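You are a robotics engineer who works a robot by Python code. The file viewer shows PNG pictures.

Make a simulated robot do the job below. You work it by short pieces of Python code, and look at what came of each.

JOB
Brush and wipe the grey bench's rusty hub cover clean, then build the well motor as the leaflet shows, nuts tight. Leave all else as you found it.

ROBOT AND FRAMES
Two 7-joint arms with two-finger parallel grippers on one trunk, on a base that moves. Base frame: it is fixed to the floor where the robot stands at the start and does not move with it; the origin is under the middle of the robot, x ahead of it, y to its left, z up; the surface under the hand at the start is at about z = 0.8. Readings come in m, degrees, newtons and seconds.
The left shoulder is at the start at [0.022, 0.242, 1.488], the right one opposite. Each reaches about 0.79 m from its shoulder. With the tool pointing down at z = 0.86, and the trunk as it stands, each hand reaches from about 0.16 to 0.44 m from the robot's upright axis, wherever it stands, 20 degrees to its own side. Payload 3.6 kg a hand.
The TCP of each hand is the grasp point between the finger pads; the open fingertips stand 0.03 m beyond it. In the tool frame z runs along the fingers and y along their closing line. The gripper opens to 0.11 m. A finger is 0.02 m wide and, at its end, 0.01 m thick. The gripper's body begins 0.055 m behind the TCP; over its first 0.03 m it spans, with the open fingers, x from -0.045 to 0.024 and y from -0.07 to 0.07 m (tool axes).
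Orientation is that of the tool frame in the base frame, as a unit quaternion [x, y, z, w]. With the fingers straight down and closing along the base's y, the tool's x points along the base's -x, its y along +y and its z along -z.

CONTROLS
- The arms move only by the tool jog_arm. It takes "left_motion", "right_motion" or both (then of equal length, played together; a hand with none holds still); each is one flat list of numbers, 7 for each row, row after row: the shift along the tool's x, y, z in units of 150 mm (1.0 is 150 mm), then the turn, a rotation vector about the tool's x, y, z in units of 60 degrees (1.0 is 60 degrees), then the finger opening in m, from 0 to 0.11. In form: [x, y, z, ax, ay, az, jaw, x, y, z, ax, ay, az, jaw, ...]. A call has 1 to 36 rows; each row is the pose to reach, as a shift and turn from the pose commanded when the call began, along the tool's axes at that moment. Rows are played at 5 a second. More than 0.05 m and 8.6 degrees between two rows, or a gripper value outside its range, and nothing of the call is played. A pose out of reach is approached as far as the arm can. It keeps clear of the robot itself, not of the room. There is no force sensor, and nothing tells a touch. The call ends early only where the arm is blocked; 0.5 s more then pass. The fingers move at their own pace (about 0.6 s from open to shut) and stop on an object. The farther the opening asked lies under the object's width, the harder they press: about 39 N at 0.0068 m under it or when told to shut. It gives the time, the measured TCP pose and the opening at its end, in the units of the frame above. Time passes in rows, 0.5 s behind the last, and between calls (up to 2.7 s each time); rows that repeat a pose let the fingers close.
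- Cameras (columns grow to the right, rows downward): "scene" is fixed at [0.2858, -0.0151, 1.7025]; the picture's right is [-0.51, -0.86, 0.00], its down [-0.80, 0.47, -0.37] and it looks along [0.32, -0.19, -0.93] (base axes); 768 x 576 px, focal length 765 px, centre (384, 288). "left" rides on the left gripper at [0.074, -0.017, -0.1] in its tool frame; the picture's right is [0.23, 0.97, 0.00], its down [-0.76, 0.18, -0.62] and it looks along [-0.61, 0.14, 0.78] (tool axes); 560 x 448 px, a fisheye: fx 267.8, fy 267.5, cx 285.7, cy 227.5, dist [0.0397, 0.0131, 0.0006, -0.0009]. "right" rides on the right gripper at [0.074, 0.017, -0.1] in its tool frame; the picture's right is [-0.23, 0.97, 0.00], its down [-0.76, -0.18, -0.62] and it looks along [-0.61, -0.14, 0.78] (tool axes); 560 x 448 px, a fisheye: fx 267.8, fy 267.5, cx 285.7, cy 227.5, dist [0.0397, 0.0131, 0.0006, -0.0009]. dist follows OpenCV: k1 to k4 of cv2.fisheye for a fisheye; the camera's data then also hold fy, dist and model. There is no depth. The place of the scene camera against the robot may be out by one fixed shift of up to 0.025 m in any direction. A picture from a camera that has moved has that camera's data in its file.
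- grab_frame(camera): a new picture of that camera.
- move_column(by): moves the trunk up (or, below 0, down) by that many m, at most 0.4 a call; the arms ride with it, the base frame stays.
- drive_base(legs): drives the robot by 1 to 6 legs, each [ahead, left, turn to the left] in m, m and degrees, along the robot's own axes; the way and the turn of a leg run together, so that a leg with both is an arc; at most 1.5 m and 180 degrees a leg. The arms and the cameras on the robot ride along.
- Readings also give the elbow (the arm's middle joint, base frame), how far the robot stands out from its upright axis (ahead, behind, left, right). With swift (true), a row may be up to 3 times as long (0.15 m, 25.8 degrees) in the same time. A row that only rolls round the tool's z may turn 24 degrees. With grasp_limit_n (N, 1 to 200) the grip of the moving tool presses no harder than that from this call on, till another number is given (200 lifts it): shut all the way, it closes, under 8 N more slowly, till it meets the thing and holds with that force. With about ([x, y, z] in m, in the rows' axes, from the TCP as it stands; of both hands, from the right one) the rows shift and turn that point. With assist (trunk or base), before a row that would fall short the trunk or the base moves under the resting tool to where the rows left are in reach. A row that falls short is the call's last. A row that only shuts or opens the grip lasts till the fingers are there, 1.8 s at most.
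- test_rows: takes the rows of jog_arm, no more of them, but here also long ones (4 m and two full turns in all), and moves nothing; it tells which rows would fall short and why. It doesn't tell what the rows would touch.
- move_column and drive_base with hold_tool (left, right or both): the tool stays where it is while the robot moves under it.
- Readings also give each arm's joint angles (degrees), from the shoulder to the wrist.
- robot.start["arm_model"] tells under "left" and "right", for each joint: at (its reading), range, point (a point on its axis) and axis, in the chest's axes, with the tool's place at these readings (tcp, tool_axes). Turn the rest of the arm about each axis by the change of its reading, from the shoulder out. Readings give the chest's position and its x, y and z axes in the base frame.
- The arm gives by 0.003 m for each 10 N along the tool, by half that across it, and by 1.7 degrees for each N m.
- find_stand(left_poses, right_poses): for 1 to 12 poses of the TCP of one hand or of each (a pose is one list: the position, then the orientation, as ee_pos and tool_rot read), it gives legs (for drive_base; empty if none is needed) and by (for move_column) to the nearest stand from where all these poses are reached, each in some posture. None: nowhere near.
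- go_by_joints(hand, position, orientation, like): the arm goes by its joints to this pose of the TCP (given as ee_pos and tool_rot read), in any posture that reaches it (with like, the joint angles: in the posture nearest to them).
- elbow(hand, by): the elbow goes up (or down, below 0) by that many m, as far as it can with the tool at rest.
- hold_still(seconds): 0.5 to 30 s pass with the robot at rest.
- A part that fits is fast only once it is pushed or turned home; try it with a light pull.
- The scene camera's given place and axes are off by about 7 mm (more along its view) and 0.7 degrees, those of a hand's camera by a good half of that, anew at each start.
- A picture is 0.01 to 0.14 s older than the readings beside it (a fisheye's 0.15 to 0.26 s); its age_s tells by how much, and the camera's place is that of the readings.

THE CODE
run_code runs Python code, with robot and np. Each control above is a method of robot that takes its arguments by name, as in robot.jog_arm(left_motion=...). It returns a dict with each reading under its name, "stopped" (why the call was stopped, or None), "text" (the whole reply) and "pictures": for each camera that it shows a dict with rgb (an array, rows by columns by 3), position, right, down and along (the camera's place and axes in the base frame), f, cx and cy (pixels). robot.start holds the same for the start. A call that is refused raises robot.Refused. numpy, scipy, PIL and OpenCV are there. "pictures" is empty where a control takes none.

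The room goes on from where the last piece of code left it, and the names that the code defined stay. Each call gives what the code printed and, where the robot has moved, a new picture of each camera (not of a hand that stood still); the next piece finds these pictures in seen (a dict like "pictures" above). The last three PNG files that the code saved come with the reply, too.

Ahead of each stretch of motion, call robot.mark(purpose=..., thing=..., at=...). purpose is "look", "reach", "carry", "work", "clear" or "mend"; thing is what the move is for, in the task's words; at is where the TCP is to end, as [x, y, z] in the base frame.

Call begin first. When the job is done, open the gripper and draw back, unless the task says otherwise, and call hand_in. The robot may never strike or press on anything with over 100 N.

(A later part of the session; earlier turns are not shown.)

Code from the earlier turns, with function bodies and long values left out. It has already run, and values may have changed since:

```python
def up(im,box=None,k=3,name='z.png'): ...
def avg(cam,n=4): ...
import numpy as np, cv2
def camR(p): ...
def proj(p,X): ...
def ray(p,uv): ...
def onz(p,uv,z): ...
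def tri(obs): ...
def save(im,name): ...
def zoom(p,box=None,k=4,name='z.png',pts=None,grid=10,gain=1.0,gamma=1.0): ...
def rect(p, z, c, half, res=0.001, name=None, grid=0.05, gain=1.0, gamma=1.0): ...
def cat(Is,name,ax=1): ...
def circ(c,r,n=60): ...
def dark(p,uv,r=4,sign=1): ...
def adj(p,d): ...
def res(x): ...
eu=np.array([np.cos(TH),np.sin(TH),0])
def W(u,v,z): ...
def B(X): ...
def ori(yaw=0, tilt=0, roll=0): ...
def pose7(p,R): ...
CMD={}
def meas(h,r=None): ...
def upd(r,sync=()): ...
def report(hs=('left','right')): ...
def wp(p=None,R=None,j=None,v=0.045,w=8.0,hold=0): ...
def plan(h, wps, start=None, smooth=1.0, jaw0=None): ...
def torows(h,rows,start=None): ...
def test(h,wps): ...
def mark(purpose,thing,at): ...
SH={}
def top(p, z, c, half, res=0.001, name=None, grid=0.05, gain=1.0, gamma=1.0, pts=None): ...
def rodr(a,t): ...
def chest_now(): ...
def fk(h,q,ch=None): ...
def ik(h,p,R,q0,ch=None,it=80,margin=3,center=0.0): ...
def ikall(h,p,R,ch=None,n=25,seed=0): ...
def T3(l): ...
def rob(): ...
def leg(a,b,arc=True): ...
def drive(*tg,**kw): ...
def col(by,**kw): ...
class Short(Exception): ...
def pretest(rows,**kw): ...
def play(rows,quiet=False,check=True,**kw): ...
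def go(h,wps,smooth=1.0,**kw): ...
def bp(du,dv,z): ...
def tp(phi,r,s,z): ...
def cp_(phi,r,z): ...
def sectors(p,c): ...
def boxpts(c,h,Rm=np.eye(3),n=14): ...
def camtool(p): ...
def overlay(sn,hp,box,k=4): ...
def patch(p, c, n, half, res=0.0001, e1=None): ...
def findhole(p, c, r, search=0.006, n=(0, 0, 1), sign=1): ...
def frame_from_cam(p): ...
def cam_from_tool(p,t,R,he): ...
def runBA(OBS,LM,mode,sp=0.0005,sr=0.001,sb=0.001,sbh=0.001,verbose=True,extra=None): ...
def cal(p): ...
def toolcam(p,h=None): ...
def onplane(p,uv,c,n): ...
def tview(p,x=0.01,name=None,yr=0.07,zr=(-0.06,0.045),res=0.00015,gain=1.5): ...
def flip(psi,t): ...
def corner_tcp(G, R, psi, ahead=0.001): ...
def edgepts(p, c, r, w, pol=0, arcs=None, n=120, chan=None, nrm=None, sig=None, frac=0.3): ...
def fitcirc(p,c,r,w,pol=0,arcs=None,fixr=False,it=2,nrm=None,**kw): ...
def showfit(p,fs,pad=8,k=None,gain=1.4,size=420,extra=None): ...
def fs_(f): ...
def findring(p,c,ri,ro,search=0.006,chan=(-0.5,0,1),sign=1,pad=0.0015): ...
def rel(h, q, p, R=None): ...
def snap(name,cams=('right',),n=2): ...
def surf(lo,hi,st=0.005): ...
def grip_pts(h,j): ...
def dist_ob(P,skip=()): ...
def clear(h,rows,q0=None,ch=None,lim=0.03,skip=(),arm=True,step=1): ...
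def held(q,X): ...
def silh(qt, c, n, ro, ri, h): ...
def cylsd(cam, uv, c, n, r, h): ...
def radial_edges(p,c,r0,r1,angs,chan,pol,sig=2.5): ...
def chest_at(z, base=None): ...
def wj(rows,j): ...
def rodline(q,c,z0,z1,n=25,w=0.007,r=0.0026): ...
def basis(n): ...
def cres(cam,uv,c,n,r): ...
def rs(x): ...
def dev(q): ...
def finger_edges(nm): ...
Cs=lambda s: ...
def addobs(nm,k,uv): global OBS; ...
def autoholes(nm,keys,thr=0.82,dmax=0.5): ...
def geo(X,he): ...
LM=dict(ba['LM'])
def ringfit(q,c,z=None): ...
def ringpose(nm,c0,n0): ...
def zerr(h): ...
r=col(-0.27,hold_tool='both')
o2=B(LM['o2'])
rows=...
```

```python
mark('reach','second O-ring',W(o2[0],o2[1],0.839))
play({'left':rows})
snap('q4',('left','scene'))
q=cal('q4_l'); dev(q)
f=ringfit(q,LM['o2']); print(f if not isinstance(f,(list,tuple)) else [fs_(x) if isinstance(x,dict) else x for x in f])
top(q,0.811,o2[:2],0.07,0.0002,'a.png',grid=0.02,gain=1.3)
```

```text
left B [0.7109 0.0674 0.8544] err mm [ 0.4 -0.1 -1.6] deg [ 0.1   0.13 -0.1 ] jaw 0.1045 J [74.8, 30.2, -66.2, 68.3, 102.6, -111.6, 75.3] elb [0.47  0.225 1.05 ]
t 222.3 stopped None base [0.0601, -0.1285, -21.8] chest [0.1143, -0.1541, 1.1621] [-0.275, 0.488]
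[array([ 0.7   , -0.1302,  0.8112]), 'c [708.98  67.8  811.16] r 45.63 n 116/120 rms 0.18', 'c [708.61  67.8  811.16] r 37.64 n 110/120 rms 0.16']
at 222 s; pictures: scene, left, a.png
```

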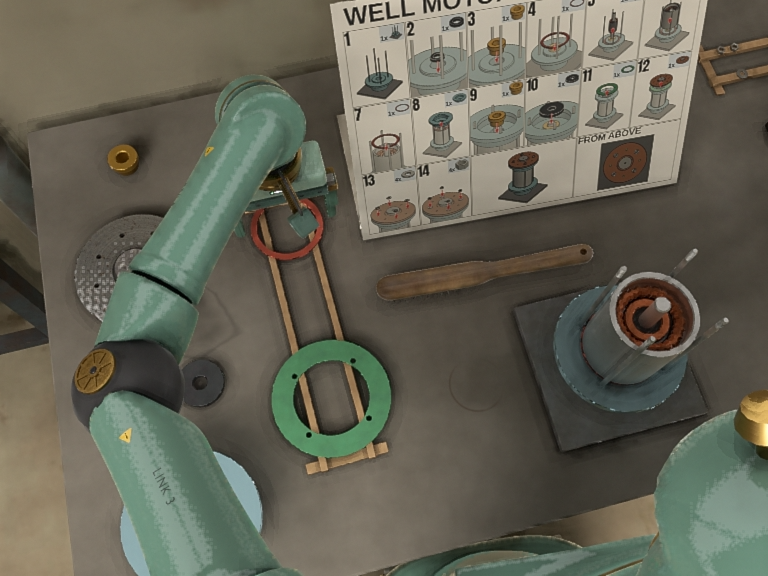

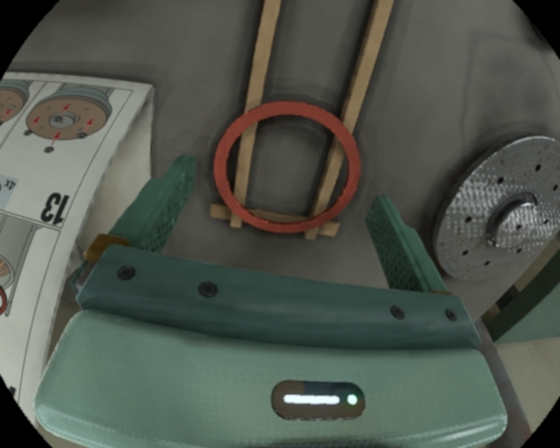

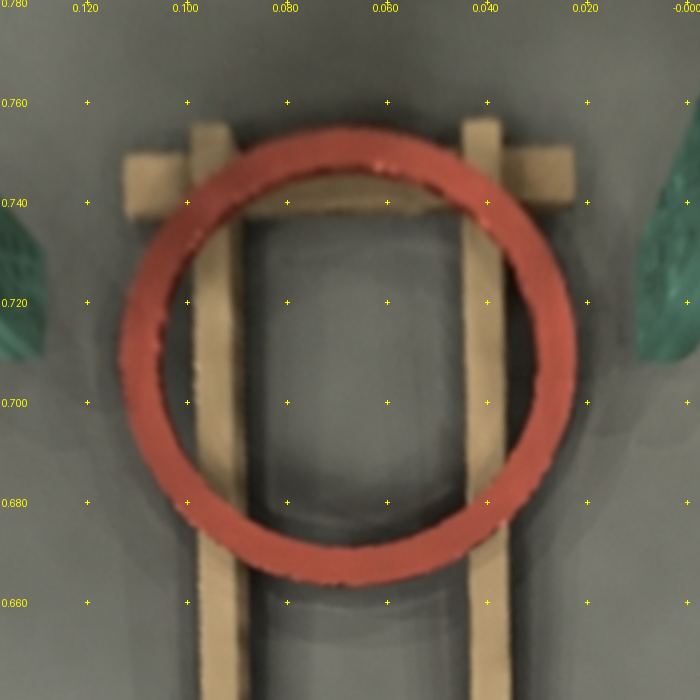

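```python
print(dev(q), B(q['tool'][0]), B(q['cmd'][0]))
for nm in ('q4_l','q3_l','q2_l','q1_s','q3_r'):
    qq=cal(nm)
    for z in (0.809,0.811,0.813):
        try:
            f=ringfit(qq,W(0.709,0.0678,z)); print(nm,z,B(f[0]).round(4),f[1][f[1].index(' r '):],f[2][f[2].index(' r '):])
        except Exception as e: print(nm,e)
print([ (k,np.round(B(v['tcp'][0]),3).tolist(),v['jaw']) for k,v in SH.items() if 'tcp' in v and 0.085<v['jaw']<0.095])
```

```text
[ 0.8715 -0.0705 -0.4781] [0.7113 0.0674 0.8555] [0.7105 0.0674 0.856 ]
q4_l 'dict' object has no attribute 'index'
q4_l 'dict' object has no attribute 'index'
q4_l 'dict' object has no attribute 'index'
q3_l 'dict' object has no attribute 'index'
q3_l 'dict' object has no attribute 'index'
q3_l 'dict' object has no attribute 'index'
q2_l 'dict' object has no attribute 'index'
q2_l 'dict' object has no attribute 'index'
q2_l 'dict' object has no attribute 'index'
q1_s 'dict' object has no attribute 'index'
q1_s 'dict' object has no attribute 'index'
q1_s 'dict' object has no attribute 'index'
q3_r 'dict' object has no attribute 'index'
q3_r 'dict' object has no attribute 'index'
q3_r 'dict' object has no attribute 'index'
[('p45_l', [0.593, 0.073, 0.833], 0.0897), ('p46_l', [0.594, 0.073, 0.882], 0.0897), ('p47_l', [0.443, -0.24, 1.078], 0.0897), ('p48_l', [0.442, -0.242, 1.066], 0.0897), ('p49_l', [0.442, -0.242, 0.9], 0.0897), ('p50_l', [0.442, -0.243, 0.887], 0.0897), ('p60_r', [0.424, -0.487, 0.916], 0.089), ('p61_r', [0.424, -0.489, 0.945], 0.089), ('p62_r', [0.443, -0.268, 1.156], 0.089), ('p63_r', [0.442, -0.27, 1.068], 0.089), ('p64_r', [0.443, -0.268, 1.032], 0.089), ('p65_r', [0.443, -0.267, 0.986], 0.089), ('p66_r', [0.442, -0.266, 0.98], 0.089)]
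at 222 s; pictures: none, as the robot has not moved
```

```python
for nm in ('q4_l','q3_l','q2_l','q1_s','q3_r'):
    qq=cal(nm)
    for z in (0.809,0.811,0.813):
        try:
            f=ringfit(qq,W(0.709,0.0678,z)); print(nm,z,B(f[0]).round(4),fs_(f[1]),fs_(f[2]))
        except Exception as e: print(nm,e)
print(ringpose('p46_l',np.array([0.0,0,0.02]),np.array([0,0,1.])) if False else '')
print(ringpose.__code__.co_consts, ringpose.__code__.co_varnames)
```

```text
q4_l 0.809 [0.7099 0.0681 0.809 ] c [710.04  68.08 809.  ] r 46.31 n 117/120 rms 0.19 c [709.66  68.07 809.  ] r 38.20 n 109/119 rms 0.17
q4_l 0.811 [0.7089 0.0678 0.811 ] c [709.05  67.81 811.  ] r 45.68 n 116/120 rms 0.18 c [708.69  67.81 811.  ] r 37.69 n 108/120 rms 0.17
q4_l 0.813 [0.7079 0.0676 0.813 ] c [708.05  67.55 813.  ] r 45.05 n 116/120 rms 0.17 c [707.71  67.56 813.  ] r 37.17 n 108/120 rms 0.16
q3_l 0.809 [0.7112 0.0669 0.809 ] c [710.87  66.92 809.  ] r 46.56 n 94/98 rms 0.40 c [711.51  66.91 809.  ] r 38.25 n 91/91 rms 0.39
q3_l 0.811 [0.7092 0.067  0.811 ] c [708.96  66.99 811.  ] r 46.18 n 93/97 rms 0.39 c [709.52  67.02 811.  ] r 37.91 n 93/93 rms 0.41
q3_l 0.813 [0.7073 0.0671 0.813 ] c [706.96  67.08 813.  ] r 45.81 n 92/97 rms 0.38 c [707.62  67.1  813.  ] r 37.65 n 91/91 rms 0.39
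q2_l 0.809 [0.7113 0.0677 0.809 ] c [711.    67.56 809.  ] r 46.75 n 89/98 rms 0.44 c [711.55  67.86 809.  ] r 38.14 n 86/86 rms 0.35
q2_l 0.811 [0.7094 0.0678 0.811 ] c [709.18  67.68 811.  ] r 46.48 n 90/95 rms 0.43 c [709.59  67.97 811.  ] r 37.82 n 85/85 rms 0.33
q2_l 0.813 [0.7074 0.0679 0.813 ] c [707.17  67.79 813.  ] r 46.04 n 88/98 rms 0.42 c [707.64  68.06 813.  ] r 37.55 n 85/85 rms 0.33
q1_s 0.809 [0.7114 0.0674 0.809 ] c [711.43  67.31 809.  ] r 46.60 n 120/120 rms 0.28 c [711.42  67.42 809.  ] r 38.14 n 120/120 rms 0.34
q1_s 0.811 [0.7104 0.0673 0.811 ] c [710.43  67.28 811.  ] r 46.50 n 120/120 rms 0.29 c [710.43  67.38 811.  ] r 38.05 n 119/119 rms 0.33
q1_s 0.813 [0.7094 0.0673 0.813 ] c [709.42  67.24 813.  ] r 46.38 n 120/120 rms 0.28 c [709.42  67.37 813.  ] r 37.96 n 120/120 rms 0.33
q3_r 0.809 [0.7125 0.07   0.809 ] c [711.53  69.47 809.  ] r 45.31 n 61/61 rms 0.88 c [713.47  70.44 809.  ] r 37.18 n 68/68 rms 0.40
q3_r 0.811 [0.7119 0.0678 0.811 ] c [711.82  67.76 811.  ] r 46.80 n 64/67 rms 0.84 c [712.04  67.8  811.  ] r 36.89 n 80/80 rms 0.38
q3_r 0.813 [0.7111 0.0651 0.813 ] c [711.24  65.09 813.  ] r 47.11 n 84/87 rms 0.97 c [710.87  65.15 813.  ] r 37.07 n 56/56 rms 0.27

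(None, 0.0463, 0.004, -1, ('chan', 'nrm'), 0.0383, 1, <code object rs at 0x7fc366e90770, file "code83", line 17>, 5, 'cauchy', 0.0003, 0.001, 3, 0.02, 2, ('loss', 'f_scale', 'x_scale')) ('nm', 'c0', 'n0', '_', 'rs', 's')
at 222 s; pictures: none, as the robot has not moved
```

```python
tg=W(0.7097,0.068,0.8365)
pc=rel('left',q,tg); print(pc)
pc=pc[0] if isinstance(pc,tuple) else pc
print(B(pc))
```

```text
[ 0.7001 -0.1299  0.837 ]
[0.7088 0.0681 0.837 ]
at 222 s; pictures: none, as the robot has not moved
```

```python
rows=plan('left',[wp(pc,j=0.102,v=0.012,hold=1),wp(j=0.0,hold=1)])
play({'left':rows},grasp_limit_n=12)
snap('q5',('left',))
mark('carry','second O-ring',W(0.443,-0.269,1.005))
go('left',[wp(pc+[0,0,0.03],v=0.015),wp(pc+[0,0,0.05]-0.005*eu,v=0.012,hold=1)])
snap('q6',('left','scene'))
o=ringpose('q6_l',np.array([0,0,0.027]),np.array([0,0,1.])); print(o)
```

```text
left B [0.7091 0.0682 0.8354] err mm [ 0.2  0.1 -1.6] deg [ 0.02 -0.11  0.02] jaw 0.0913 J [72.9, 29.8, -66.1, 67.4, 99.7, -108.6, 73.3] elb [0.468 0.227 1.043]
t 224.4 stopped None base [0.0601, -0.1285, -21.8] chest [0.1143, -0.1543, 1.1621] [-0.275, 0.488]
left B [0.7045 0.069  0.8841] err mm [ 0.7  0.9 -2.9] deg [ 0.03 -0.23  0.02] jaw 0.0913 J [77.3, 32.7, -66.6, 73.4, 107.1, -115.6, 80.2] elb [0.472 0.24  1.062]
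t 225.7 stopped None base [0.0601, -0.1285, -21.8] chest [0.1143, -0.1542, 1.1621] [-0.275, 0.488]
(array([ 0.0003, -0.0002, -0.0017, -0.0086,  0.0118]), np.float64(0.0002278771382079256), array([[280.669 , 111.299 ],
       [285.6808, 111.3441],
       [290.6793, 111.4749],
       [295.6773, 111.6915],
       [300.6519, 112.1809],
       [305.6736, 112.5773],
       [310.4422, 113.9672],
       [315.1466, 115.429 ],
       [319.8773, 116.7954],
       [324.235 , 118.9106],
       [328.5053, 121.0787],
       [332.2771, 123.9147],
       [335.9194, 126.761 ],
       [340.5404, 128.3711],
       [344.1582, 131.1858],
       [347.0207, 134.6648],
       [350.0328, 137.886 ],
       [352.9482, 141.1211],
       [355.0284, 144.8774],
       [357.2955, 148.4009],
       [359.4682, 151.9175],
       [362.0283, 155.2141],
       [363.0739, 159.1711],
       [364.3438, 162.9382],
       [365.5276, 166.6761],
       [366.9534, 170.3132],
       [367.1638, 174.2121],
       [367.3001, 178.0382],
       [367.2069, 181.8228],
       [367.8402, 185.4904],
       [367.6094, 189.2   ],
       [367.006 , 192.8654],
       [366.9481, 196.5161],
       [365.9215, 200.0794],
       [364.4125, 203.5189],
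       [363.2932, 206.9623],
       [361.707 , 210.2695],
       [359.9497, 213.4798],
       [358.0291, 216.5883],
       [356.8159, 219.9366],
       [352.7764, 222.0475],
       [350.9084, 225.0246],
       [348.977 , 227.9822],
       [346.7647, 230.7921],
       [343.9004, 233.1561],
       [340.9358, 235.386 ],
       [338.0535, 237.6345],
       [335.0637, 239.7582],
       [332.0493, 241.8374],
       [329.    , 243.8772],
       [325.3203, 245.0936],
       [322.1026, 246.8687],
       [318.5198, 248.0582],
       [314.9039, 249.1005],
       [311.6787, 250.9458],
       [308.029 , 251.9016],
       [304.4014, 252.9085],
       [300.528 , 252.9914],
       [296.8978, 254.008 ],
       [293.0818, 253.9926],
       [289.3067, 253.9286],
       [285.5608, 254.0198],
       [281.8082, 254.0674],
       [278.0371, 254.0704],
       [274.2536, 253.9275],
       [270.6083, 253.047 ],
       [266.7646, 252.9078],
       [263.1431, 251.9391],
       [259.4982, 251.022 ],
       [255.896 , 249.962 ],
       [252.1823, 249.0361],
       [248.549 , 247.8668],
       [245.3457, 246.0192],
       [242.1872, 244.1341],
       [239.0621, 242.2084],
       [236.0422, 240.1563],
       [232.9577, 238.1372],
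       [229.9696, 235.9851],
       [226.8871, 233.8448],
       [224.2071, 231.3575],
       [221.656 , 228.7509],
       [219.2411, 226.0285],
       [216.9696, 223.194 ],
       [214.9731, 220.2006],
       [213.144 , 217.1135],
       [211.2219, 214.0197],
       [209.1883, 210.8926],
       [208.0185, 207.4961],
       [206.9058, 204.065 ],
       [205.8453, 200.5889],
       [204.9853, 197.0456],
       [203.8679, 193.4552],
       [203.5785, 189.7831],
       [203.6735, 186.0925],
       [203.1954, 182.3112],
       [203.7521, 178.5869],
       [204.0585, 174.7827],
       [204.7671, 171.0026],
       [205.7188, 167.2336],
       [206.7535, 163.4306],
       [208.5221, 159.8444],
       [209.8936, 156.0454],
       [212.3071, 152.6892],
       [214.0247, 148.9158],
       [216.0065, 145.1846],
       [218.9835, 142.0494],
       [222.0356, 138.9536],
       [224.3583, 135.1448],
       [228.0065, 132.4468],
       [231.2303, 129.2519],
       [235.0428, 126.6337],
       [238.9383, 124.0587],
       [242.8315, 121.3622],
       [247.2919, 119.5114],
       [251.8762, 117.9047],
       [256.5644, 116.55  ],
       [260.9936, 114.3845],
       [265.7549, 112.9879],
       [270.6604, 112.0312],
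       [275.6081, 111.1557]]), array([[281.6312, 126.9141],
       [285.6668, 126.8014],
       [289.7127, 126.7208],
       [293.7406, 127.0334],
       [297.7339, 127.5566],
       [301.721 , 128.1121],
       [305.5525, 129.2215],
       [309.4119, 130.185 ],
       [313.1946, 131.3485],
       [316.8005, 132.8665],
       [320.094 , 134.8711],
       [323.8325, 136.128 ],
       [327.1568, 138.0203],
       [329.9821, 140.4842],
       [332.987 , 142.6715],
       [335.9614, 144.8783],
       [338.2253, 147.6904],
       [340.9932, 150.0418],
       [343.3004, 152.732 ],
       [345.2652, 155.6116],
       [347.338 , 158.3956],
       [348.9025, 161.4213],
       [349.9411, 164.6288],
       [351.5764, 167.547 ],
       [352.2   , 170.7935],
       [352.9446, 173.9385],
       [353.9799, 176.9853],
       [354.1622, 180.1835],
       [354.4756, 183.3148],
       [354.7563, 186.4279],
       [354.2052, 189.5588],
       [353.7938, 192.6285],
       [352.8949, 195.6346],
       [352.4439, 198.6268],
       [351.0688, 201.4744],
       [349.9904, 204.307 ],
       [348.6157, 207.0358],
       [347.6531, 209.8413],
       [345.7199, 212.3245],
       [344.1947, 214.8978],
       [343.0287, 217.6193],
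       [341.0914, 219.9914],
       [338.232 , 221.8072],
       [335.9906, 223.8836],
       [333.8639, 225.9999],
       [331.6275, 228.0207],
       [329.1005, 229.7796],
       [327.0229, 231.9331],
       [323.9902, 233.1276],
       [321.6984, 235.089 ],
       [319.1377, 236.7754],
       [315.5883, 237.0182],
       [312.6904, 238.0752],
       [309.8053, 239.1119],
       [306.92  , 240.1329],
       [303.9823, 241.0383],
       [301.03  , 241.9312],
       [298.0751, 242.9183],
       [294.9108, 243.046 ],
       [291.7679, 243.0466],
       [288.7162, 243.9965],
       [285.5686, 243.9667],
       [282.4269, 243.9204],
       [279.3818, 243.0001],
       [276.2234, 243.1378],
       [273.0818, 242.9354],
       [270.066 , 242.1873],
       [266.91  , 241.8402],
       [263.9746, 240.8522],
       [261.0526, 239.85  ],
       [258.0726, 238.9292],
       [255.0673, 237.9819],
       [252.7247, 236.0578],
       [249.768 , 234.9715],
       [246.8439, 233.7537],
       [244.3988, 231.9747],
       [242.0579, 230.0965],
       [239.9263, 228.0432],
       [237.7102, 226.0566],
       [234.0576, 224.9724],
       [231.7608, 222.8715],
       [230.6507, 220.099 ],
       [228.8607, 217.7075],
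       [227.3348, 215.1803],
       [225.687 , 212.6803],
       [224.4537, 210.0121],
       [222.9483, 207.3956],
       [220.9954, 204.8127],
       [220.3646, 201.9071],
       [219.9141, 198.9753],
       [218.8641, 196.0783],
       [217.4988, 193.1131],
       [217.7359, 190.0628],
       [217.8448, 187.0109],
       [217.9811, 183.9406],
       [217.6501, 180.7598],
       [217.8399, 177.587 ],
       [219.3807, 174.6873],
       [219.8016, 171.49  ],
       [220.1014, 168.1598],
       [221.262 , 165.0549],
       [222.7867, 162.061 ],
       [224.5108, 159.1309],
       [226.2791, 156.1851],
       [228.8418, 153.7046],
       [230.9909, 150.9425],
       [233.0558, 148.0445],
       [235.9929, 145.8304],
       [238.6962, 143.3889],
       [241.3356, 140.8022],
       [244.2821, 138.4697],
       [247.8137, 136.8695],
       [251.1582, 135.    ],
       [254.7221, 133.4584],
       [258.4642, 132.2677],
       [262.0142, 130.604 ],
       [265.8092, 129.4609],
       [269.684 , 128.5157],
       [273.6234, 127.7736],
       [277.5889, 127.0595]]))
at 226 s; pictures: scene, left
```

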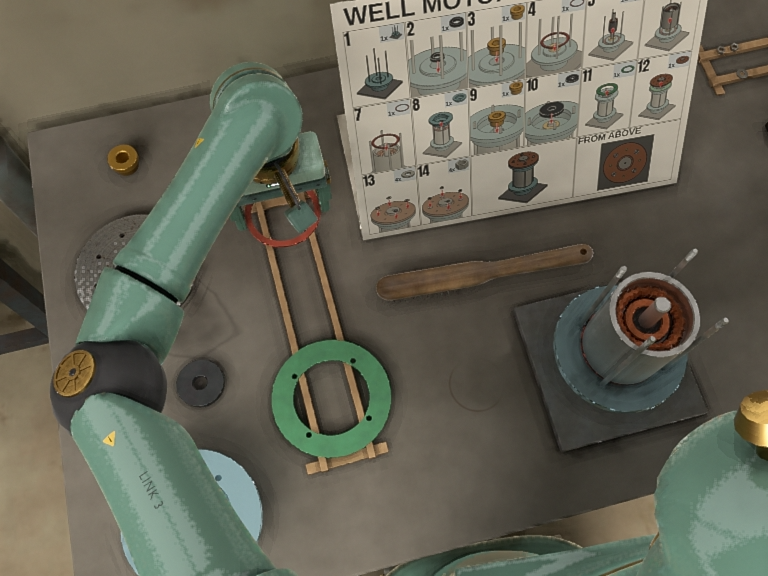

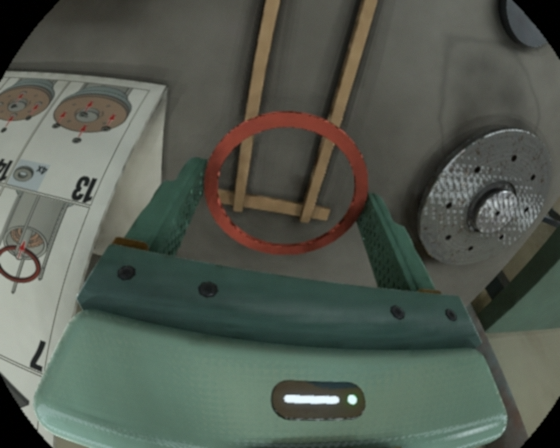

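```python
ring_t=np.array([0.0003,-0.0002,0.0253])
rows=plan('left',[wp(W(0.58,0.03,0.98)),wp(W(0.47,-0.15,1.09)),wp(W(0.443,-0.255,1.088)),wp(W(0.443,-0.269,1.078),v=0.02),wp(W(0.443,-0.269,1.072),v=0.008,hold=2)])
clear('left',wj(rows,0.091),lim=0.04); print(pretest({'left':rows}))
```

```text
rows 15 ikerr 0.0001 q [ 111.   -9.  -82.   88.  142. -119.  144.] elbow [0.48 0.01 1.22] [(23.5, 'body', 'leaflet', 0), (25.9, 'fing', 'rod1', 13), (26.5, 'fing', 'rod0', 13), (26.8, 'fing', 'leaflet', 0), (27.6, 'fing', 'rod3', 13), (28.2, 'fing', 'rod2', 13), (31.7, 'wrist', 'leaflet', 0), (36.7, 'fore', 'leaflet', 0)]
(True, 'every row is in reach')
at 226 s; pictures: scene
```

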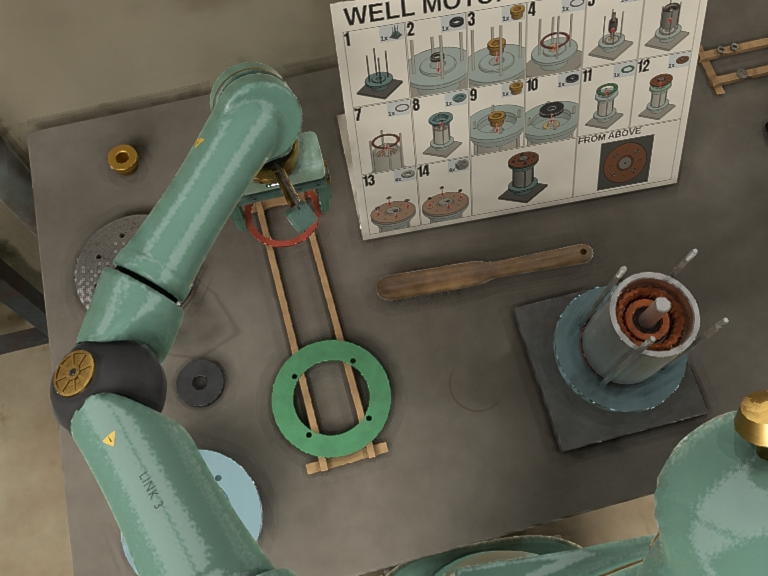

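```python
play({'left':rows})
snap('q7',('left','right','scene'))
q=cal('q7_l'); print(dev(q))
o=ringpose('q7_l',ring_t,np.array([0,0,1.])); print(o[0],o[1])
zoom(SH['q7_l'],(180,40,400,270),4,'a.png',gain=1.5)
zoom(SH['q7_r'],(190,0,390,150),5,'b.png',gain=1.5)
```

```text
left B [ 0.4435 -0.2698  1.0711] err mm [ 0.5 -0.8 -0.9] deg [ 0.13 -0.1  -0.1 ] jaw 0.0913 J [112.0, -9.1, -82.0, 87.8, 141.9, -118.9, 144.4] elb [0.483 0.013 1.224]
t 229.2 stopped None base [0.06, -0.1285, -21.8] chest [0.1149, -0.156, 1.1574] [-0.275, 0.488]
[ 0.2021 -0.8922 -0.1028]
[ 0.0004  0.0002 -0.     -0.0038  0.0047] 0.000254819063133592
at 229 s; pictures: scene, left, a.png, b.png
```

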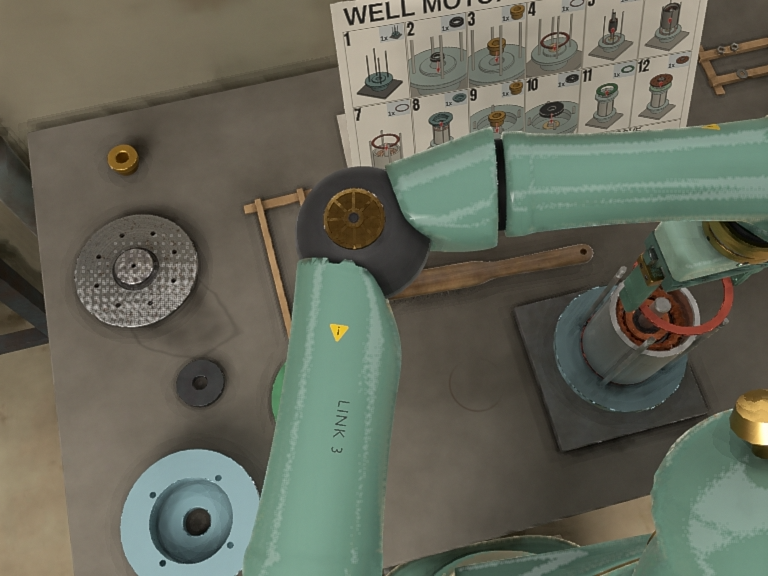

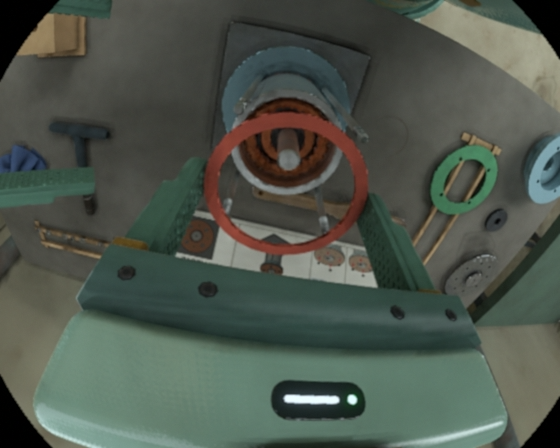

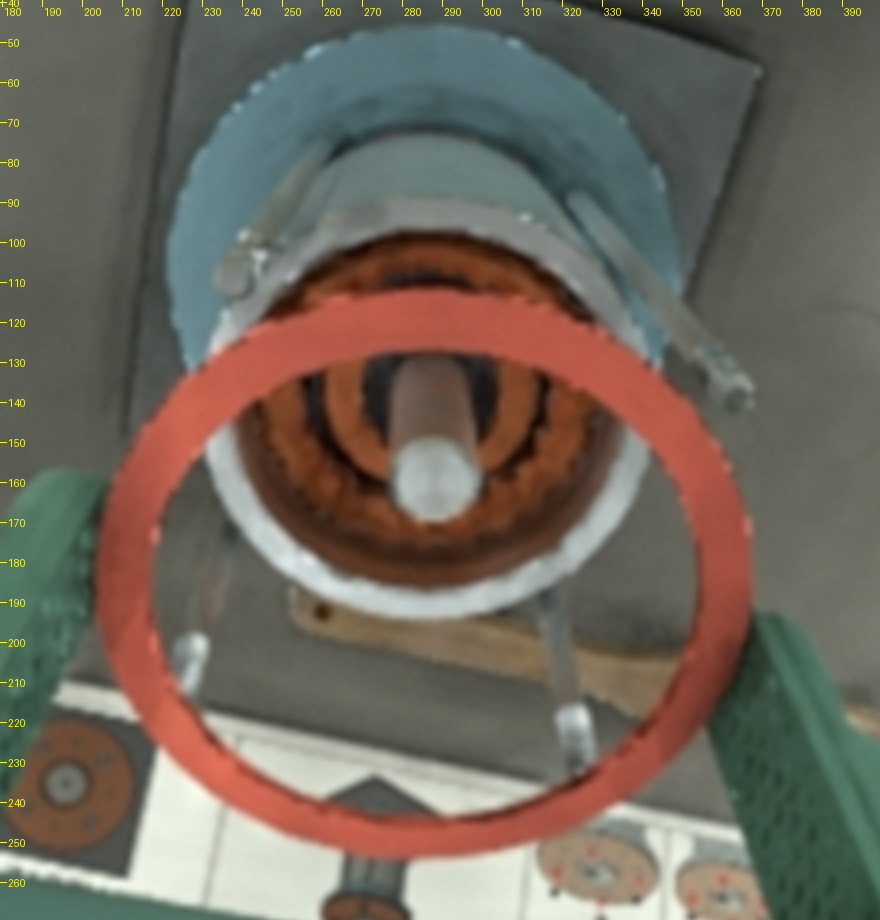

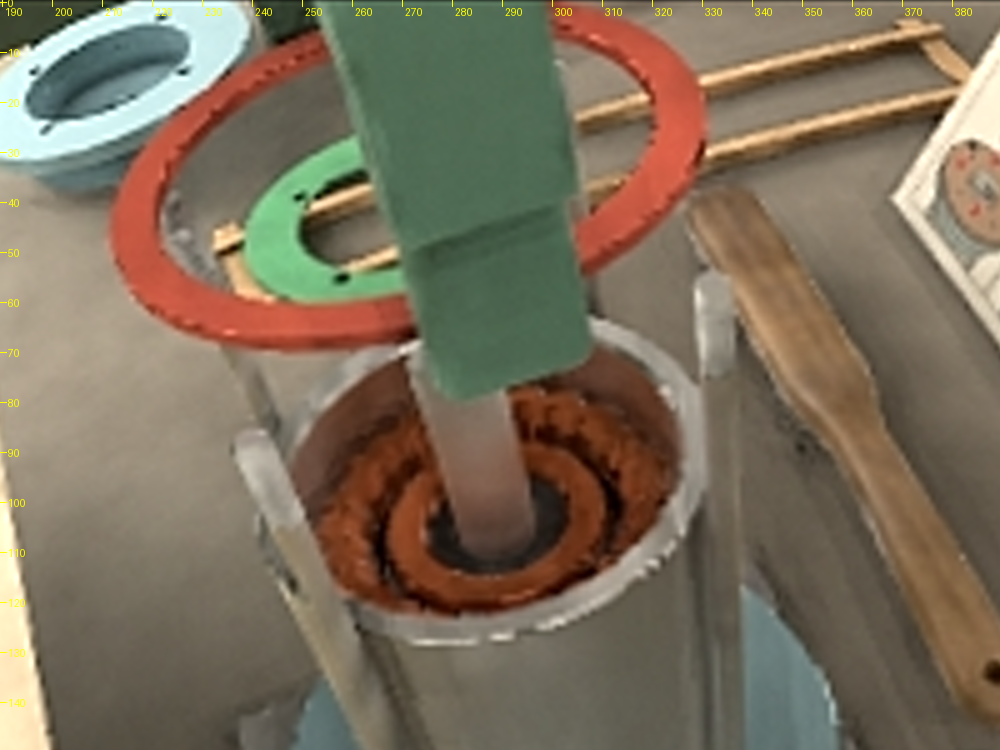

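```python
BL=[0,0.3,0.7]
Is=[]
for nm in ('q7_l','q3_r','q1_r','q1_s','q0_r'):
    qq=cal(nm)
    for z in (0.972,0.974,0.976):
        f=fitcirc(qq,W(0.443,-0.269,z),0.0385,0.003,1,chan=BL,arcs=([(-70,70),(140,220)] if nm=='q7_l' else None))
        print(nm,fs_(f))
        if z==0.974: Is.append(showfit(qq,[f],size=330))
cat(Is,'a.png')
print(B(q['tool'][0]+q['tool'][1].apply(ring_t+o[0][:3]*[1,1,1])))
```

```text
q7_l c [ 442.83 -268.74  972.  ] r 38.72 n 67/72 rms 0.17
q7_l c [ 442.09 -268.96  974.  ] r 38.32 n 67/71 rms 0.18
q7_l c [ 441.36 -269.15  976.  ] r 37.95 n 67/73 rms 0.17
q3_r c [ 445.47 -267.46  972.  ] r 38.93 n 89/96 rms 0.26
q3_r c [ 445.23 -269.45  974.  ] r 38.53 n 89/96 rms 0.25
q3_r c [ 444.98 -271.46  976.  ] r 38.13 n 89/96 rms 0.26
q1_r c [ 442.71 -266.83  972.  ] r 38.82 n 94/98 rms 0.25
q1_r c [ 442.45 -268.85  974.  ] r 38.42 n 94/99 rms 0.24
q1_r c [ 442.21 -270.87  976.  ] r 38.00 n 94/98 rms 0.24
q1_s c [ 442.93 -271.09  972.  ] r 38.71 n 97/114 rms 0.28
q1_s c [ 442.44 -270.18  974.  ] r 38.60 n 96/115 rms 0.27
q1_s c [ 441.95 -269.28  976.  ] r 38.49 n 95/113 rms 0.27
q0_r c [ 443.6 -267.9  972. ] r 39.07 n 82/96 rms 0.11
q0_r c [ 443.29 -267.82  974.  ] r 39.58 n 65/107 rms 0.20
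q0_r c [ 443.61 -266.65  976.  ] r 38.97 n 66/101 rms 0.21
[ 0.4426 -0.2699  1.0466]
at 229 s; pictures: a.png
```

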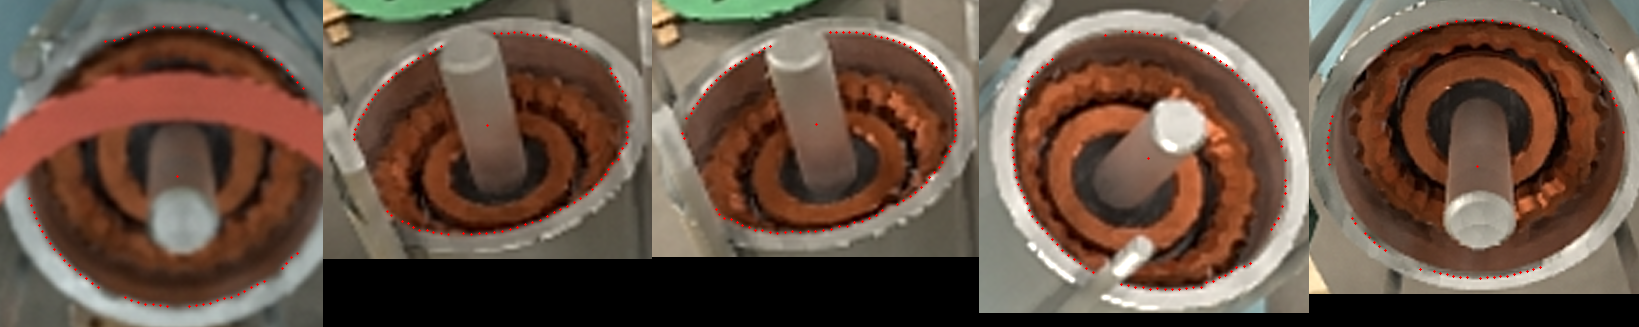

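```python
ring_t=np.array([0.0005,-0.0001,0.0253])
tg=W(0.4424,-0.2689,0.984)-ori(0).apply(ring_t)
pc=rel('left',q,tg)
go('left',[wp(np.r_[pc[:2],1.062],v=0.01),wp(pc+[0,0,0.008],v=0.02),wp(pc,v=0.006,hold=2)])
snap('q8',('left','right'))
q=cal('q8_l'); print(dev(q))
o=ringpose('q8_l',ring_t,np.array([0,0,1.])); print(o[0],o[1], B(q['tool'][0]+q['tool'][1].apply(ring_t)))
zoom(SH['q8_l'],(180,70,400,270),4,'a.png',gain=1.5)
zoom(SH['q8_r'],(210,30,370,160),6,'b.png',gain=1.5)
```

```text
left B [ 0.4432 -0.2692  1.0071] err mm [ 0.5 -1.3 -2.3] deg [ 0.13 -0.1  -0.1 ] jaw 0.0913 J [102.4, -8.5, -85.5, 90.9, 130.9, -115.4, 143.8] elb [0.49  0.018 1.174]
t 230.7 stopped None base [0.0601, -0.1285, -21.8] chest [0.1143, -0.155, 1.163] [-0.275, 0.488]
[ 0.3499 -2.6585 -0.1352]
[ 0.0001  0.0003 -0.0001  0.0001  0.0093] 0.0002825766457445235 [ 0.4426 -0.2707  0.984 ]
at 231 s; pictures: scene, left, a.png, b.png
```

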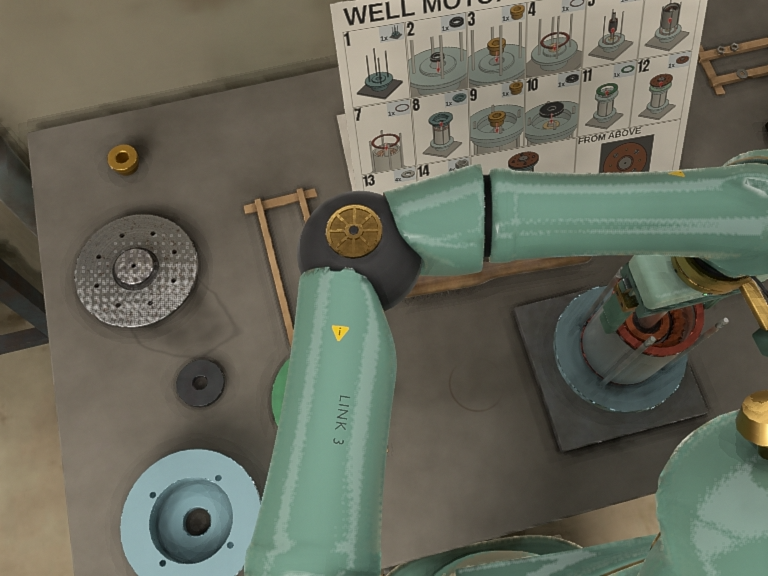

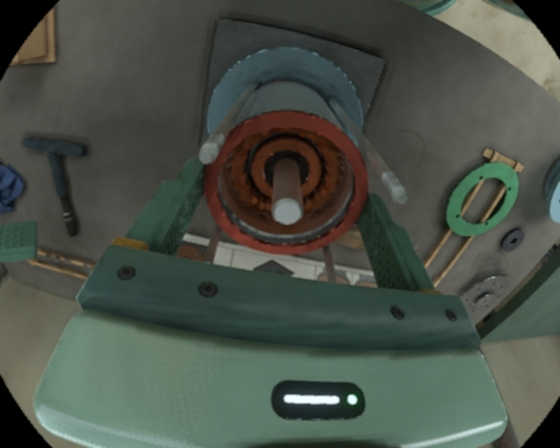

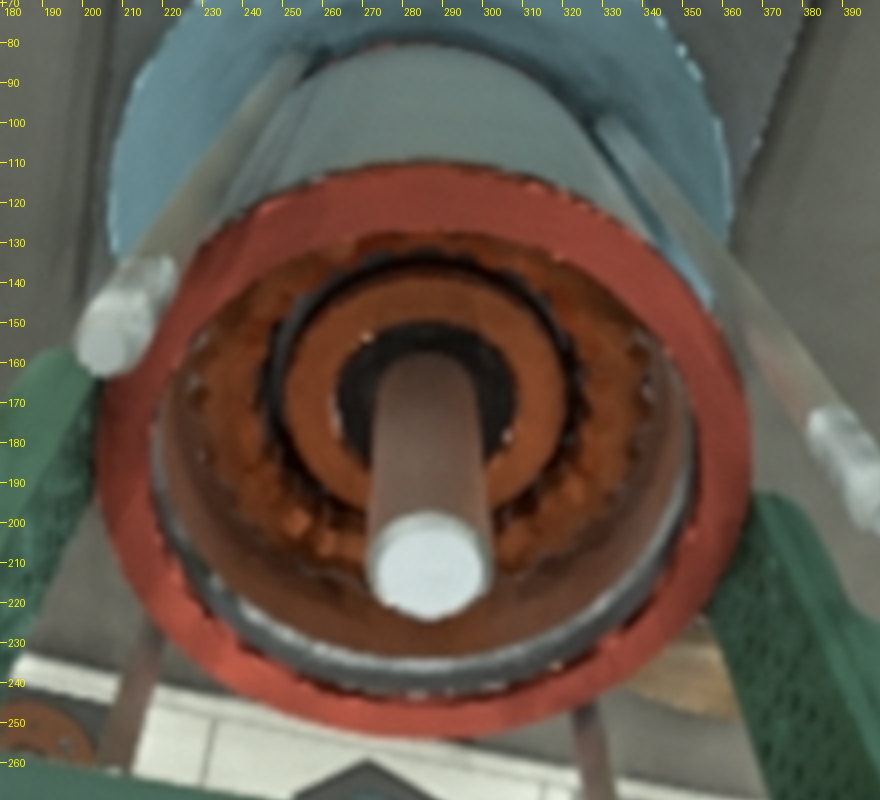

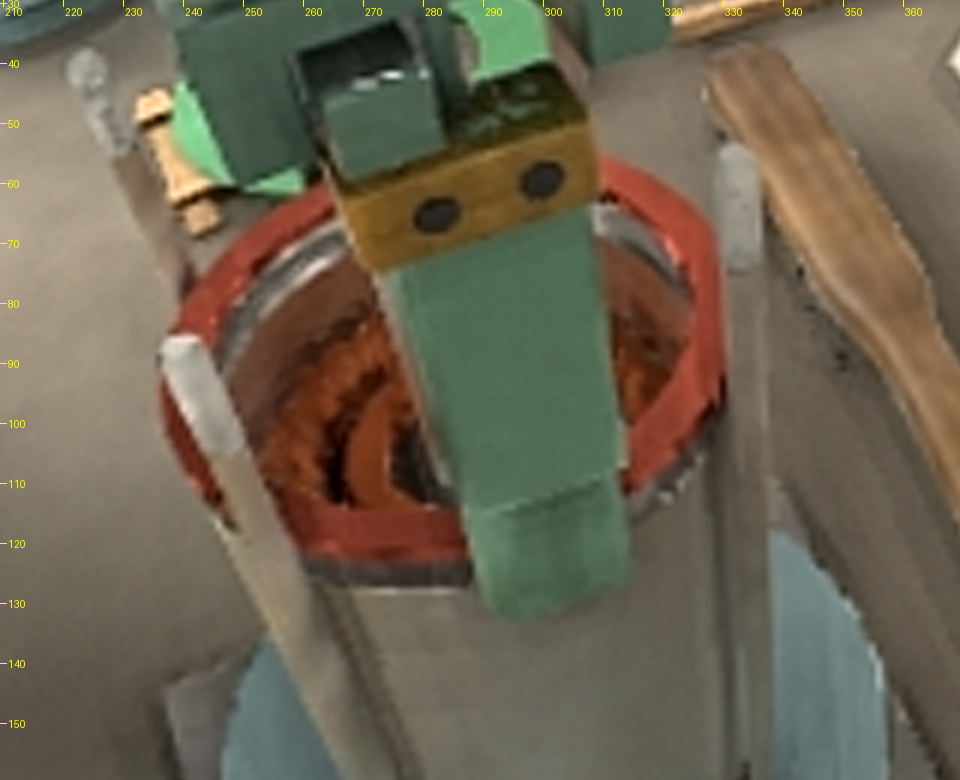

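```python
Is=[]
for z in (0.972,0.974,0.976):
    f=fitcirc(q,W(0.4426,-0.2695,z),0.0385,0.0015,1,chan=[-0.5,0.3,1],arcs=[(-85,85)],fixr=True); print(fs_(f))
    if z==0.974: Is.append(showfit(q,[f],size=600))
f=fitcirc(q,W(0.4426,-0.2695,0.974),0.0385,0.0015,1,chan=[-0.5,0.3,1],arcs=[(-85,85)]); print(fs_(f))
for z in (0.998,1.0,1.002):
    f=fitcirc(q,W(0.4426,-0.2695,z),0.007,0.002,-1); print('shaft',fs_(f))
Is.append(showfit(q,[f],size=300)); cat(Is,'a.png')
print('ring',B(q['tool'][0]+q['tool'][1].apply(ring_t+[0.0001,0.0003,0])))
```

```text
c [ 444.33 -270.37  972.  ] r 38.50 n 44/44 rms 0.20
c [ 442.68 -270.91  974.  ] r 38.50 n 54/54 rms 0.16
c [ 440.86 -271.29  976.  ] r 38.50 n 45/50 rms 0.18
c [ 442.66 -270.91  974.  ] r 38.51 n 54/54 rms 0.16
shaft c [ 443.62 -270.19  998.  ] r 6.83 n 59/73 rms 0.14
shaft c [ 443.66 -270.21 1000.  ] r 7.95 n 86/109 rms 0.18
shaft c [ 443.56 -269.93 1002.  ] r 6.73 n 73/89 rms 0.15
ring [ 0.4425 -0.2704  0.984 ]
at 231 s; pictures: a.png
```

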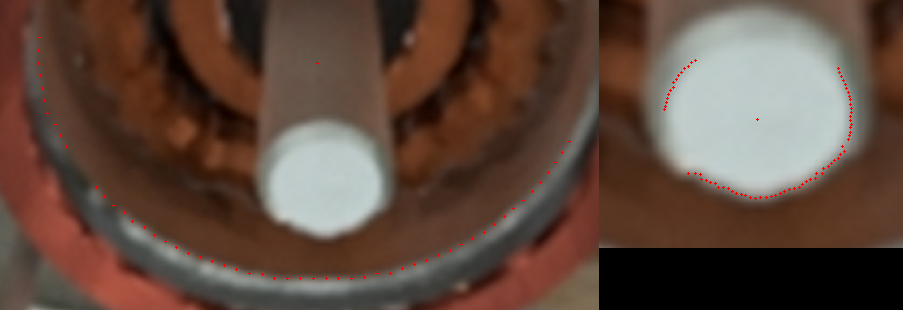

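```python
pc=CMD['left'][0]+W(0.0002,-0.0005,-0.0083)
go('left',[wp(pc,v=0.004,hold=2)])
snap('q9',('left','right'))
q=cal('q9_l'); print(dev(q))
o=ringpose('q9_l',ring_t,np.array([0,0,1.])); print(o[0],o[1], B(q['tool'][0]+q['tool'][1].apply(ring_t)))
zoom(SH['q9_l'],(180,70,400,270),4,'a.png',gain=1.5)
zoom(SH['q9_r'],(210,30,370,160),6,'b.png',gain=1.5)
```

```text
left B [ 0.4436 -0.269   1.0018] err mm [ 0.7 -0.6  0.7] deg [ 0.13 -0.1   0.02] jaw 0.0913 J [101.7, -8.7, -86.0, 90.7, 130.0, -115.0, 143.5] elb [0.492 0.014 1.172]
t 231.8 stopped None base [0.0601, -0.1285, -21.8] chest [0.1139, -0.1547, 1.1631] [-0.275, 0.488]
[ 0.7343 -1.5175  0.4091]
[ 0.0002  0.0003 -0.0004  0.0028  0.0027] 0.00021329013107260902 [ 0.4433 -0.2699  0.9762]
at 232 s; pictures: scene, left, a.png, b.png
```

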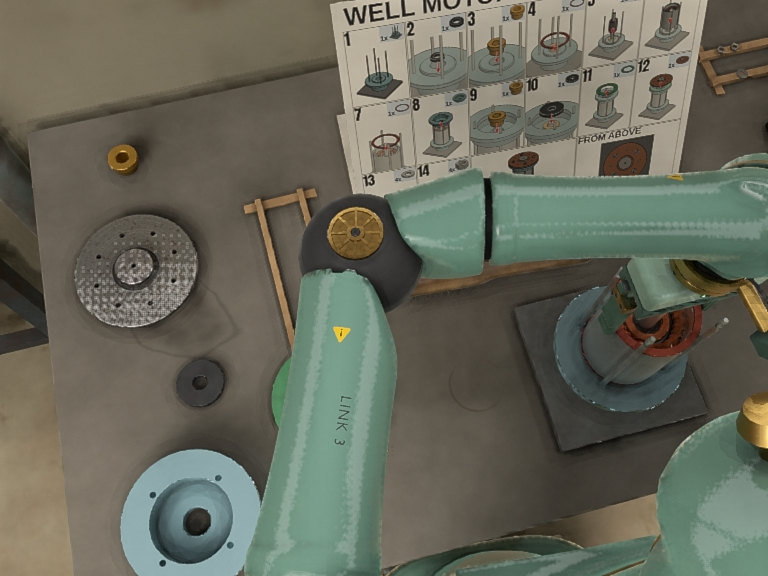

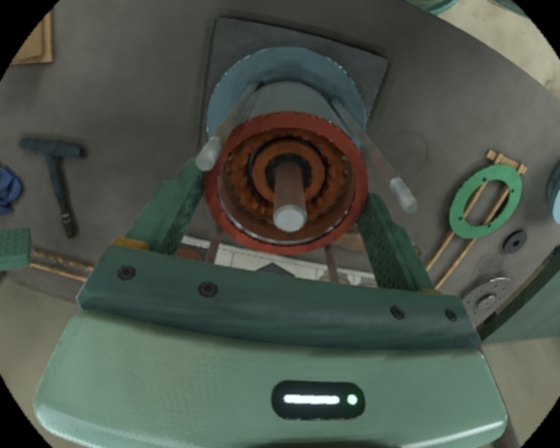

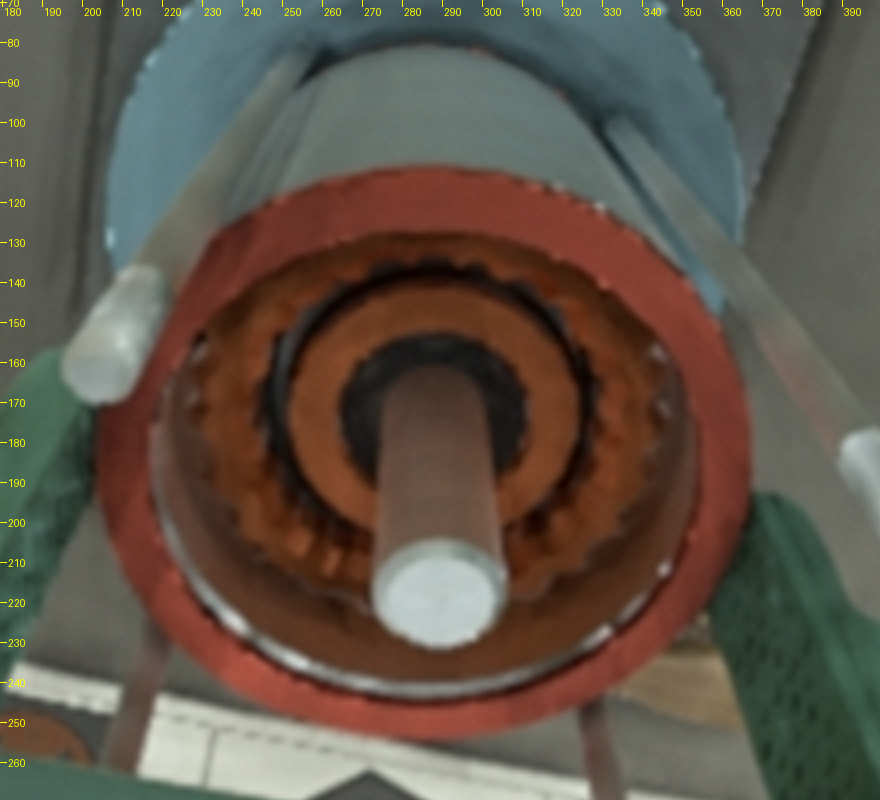

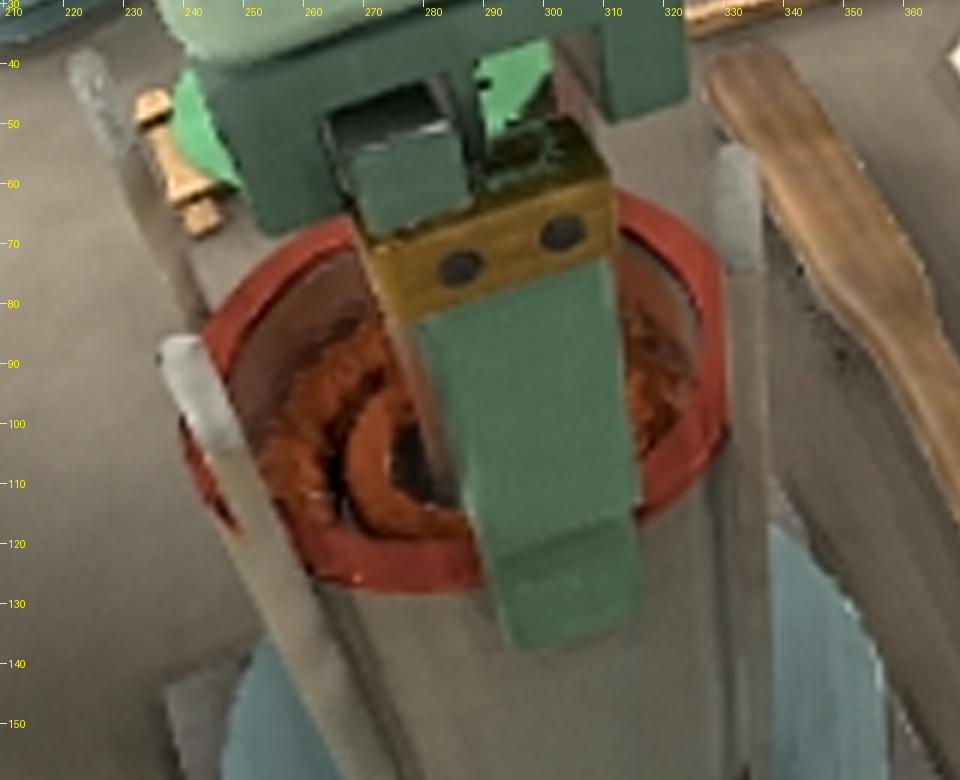

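```python
ec=np.mean([LM[k] for k in ('e_fl','e_fr','e_nl','e_nr')],0); print(B(ec))
cands=[]
for k,v in SH.items():
    try: c_=cal(k)
    except Exception as e: continue
    d=ec-c_['position']; dist=np.linalg.norm(d); uv=proj(c_,ec); H,Wd=c_['rgb'].shape[:2]
    if 40<uv[0]<Wd-40 and 15<uv[1]<H-30 and (camR(c_)@d)[2]>0 and k[-1]!='s':
        px=c_['rgb'][int(uv[1]),int(uv[0])]
        cands.append((k,round(dist,2),round(np.degrees(np.arcsin(-d[2]/dist))),uv.round().tolist(),px.round().tolist()))
for c_ in cands: print(c_)
```

```text
[0.38   0.2381 0.8408]
('p0_l', np.float64(0.32), 63, [219.0, 161.0], [51.0, 72.0, 77.0])
('p0_r', np.float64(0.35), 43, [509.0, 131.0], [92.0, 115.0, 115.0])
('p2_l', np.float64(0.32), 64, [420.0, 45.0], [34.0, 53.0, 58.0])
('p18_l', np.float64(0.47), 48, [89.0, 31.0], [60.0, 83.0, 89.0])
('p21_l', np.float64(0.47), 48, [89.0, 31.0], [59.0, 82.0, 87.0])
('p36_r', np.float64(0.67), 32, [426.0, 70.0], [50.0, 66.0, 66.0])
('q2_l', np.float64(0.29), 51, [488.0, 20.0], [78.0, 106.0, 113.0])
('q3_l', np.float64(0.29), 51, [488.0, 20.0], [74.0, 102.0, 108.0])
at 232 s; pictures: none, as the robot has not moved
```

```python
Is=[]
for k in ('p0_l','p0_r','p2_l','q3_l','q1_r','q3_r','q7_l','q1_l'):
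    c_=cal(k); uv=proj(c_,np.r_[circ(ec,0.08),circ(ec-[0,0,0.04],0.08)]); lo=uv.min(0); hi=uv.max(0); m=(lo+hi)/2; h_=max(hi-lo)/2+2
    Is.append(zoom(c_,(m[0]-h_,m[1]-h_,m[0]+h_,m[1]+h_),430/(2*h_),None,grid=20,gain=1.4))
cat([cat(Is[:4],'t.png'),cat(Is[4:],'t.png')],'a.png',0)
zoom(cal('q1_s'),(105,435,275,576),6,'b.png',gain=1.2)
```

```text
at 232 s; pictures: t.png, a.png, b.png
```

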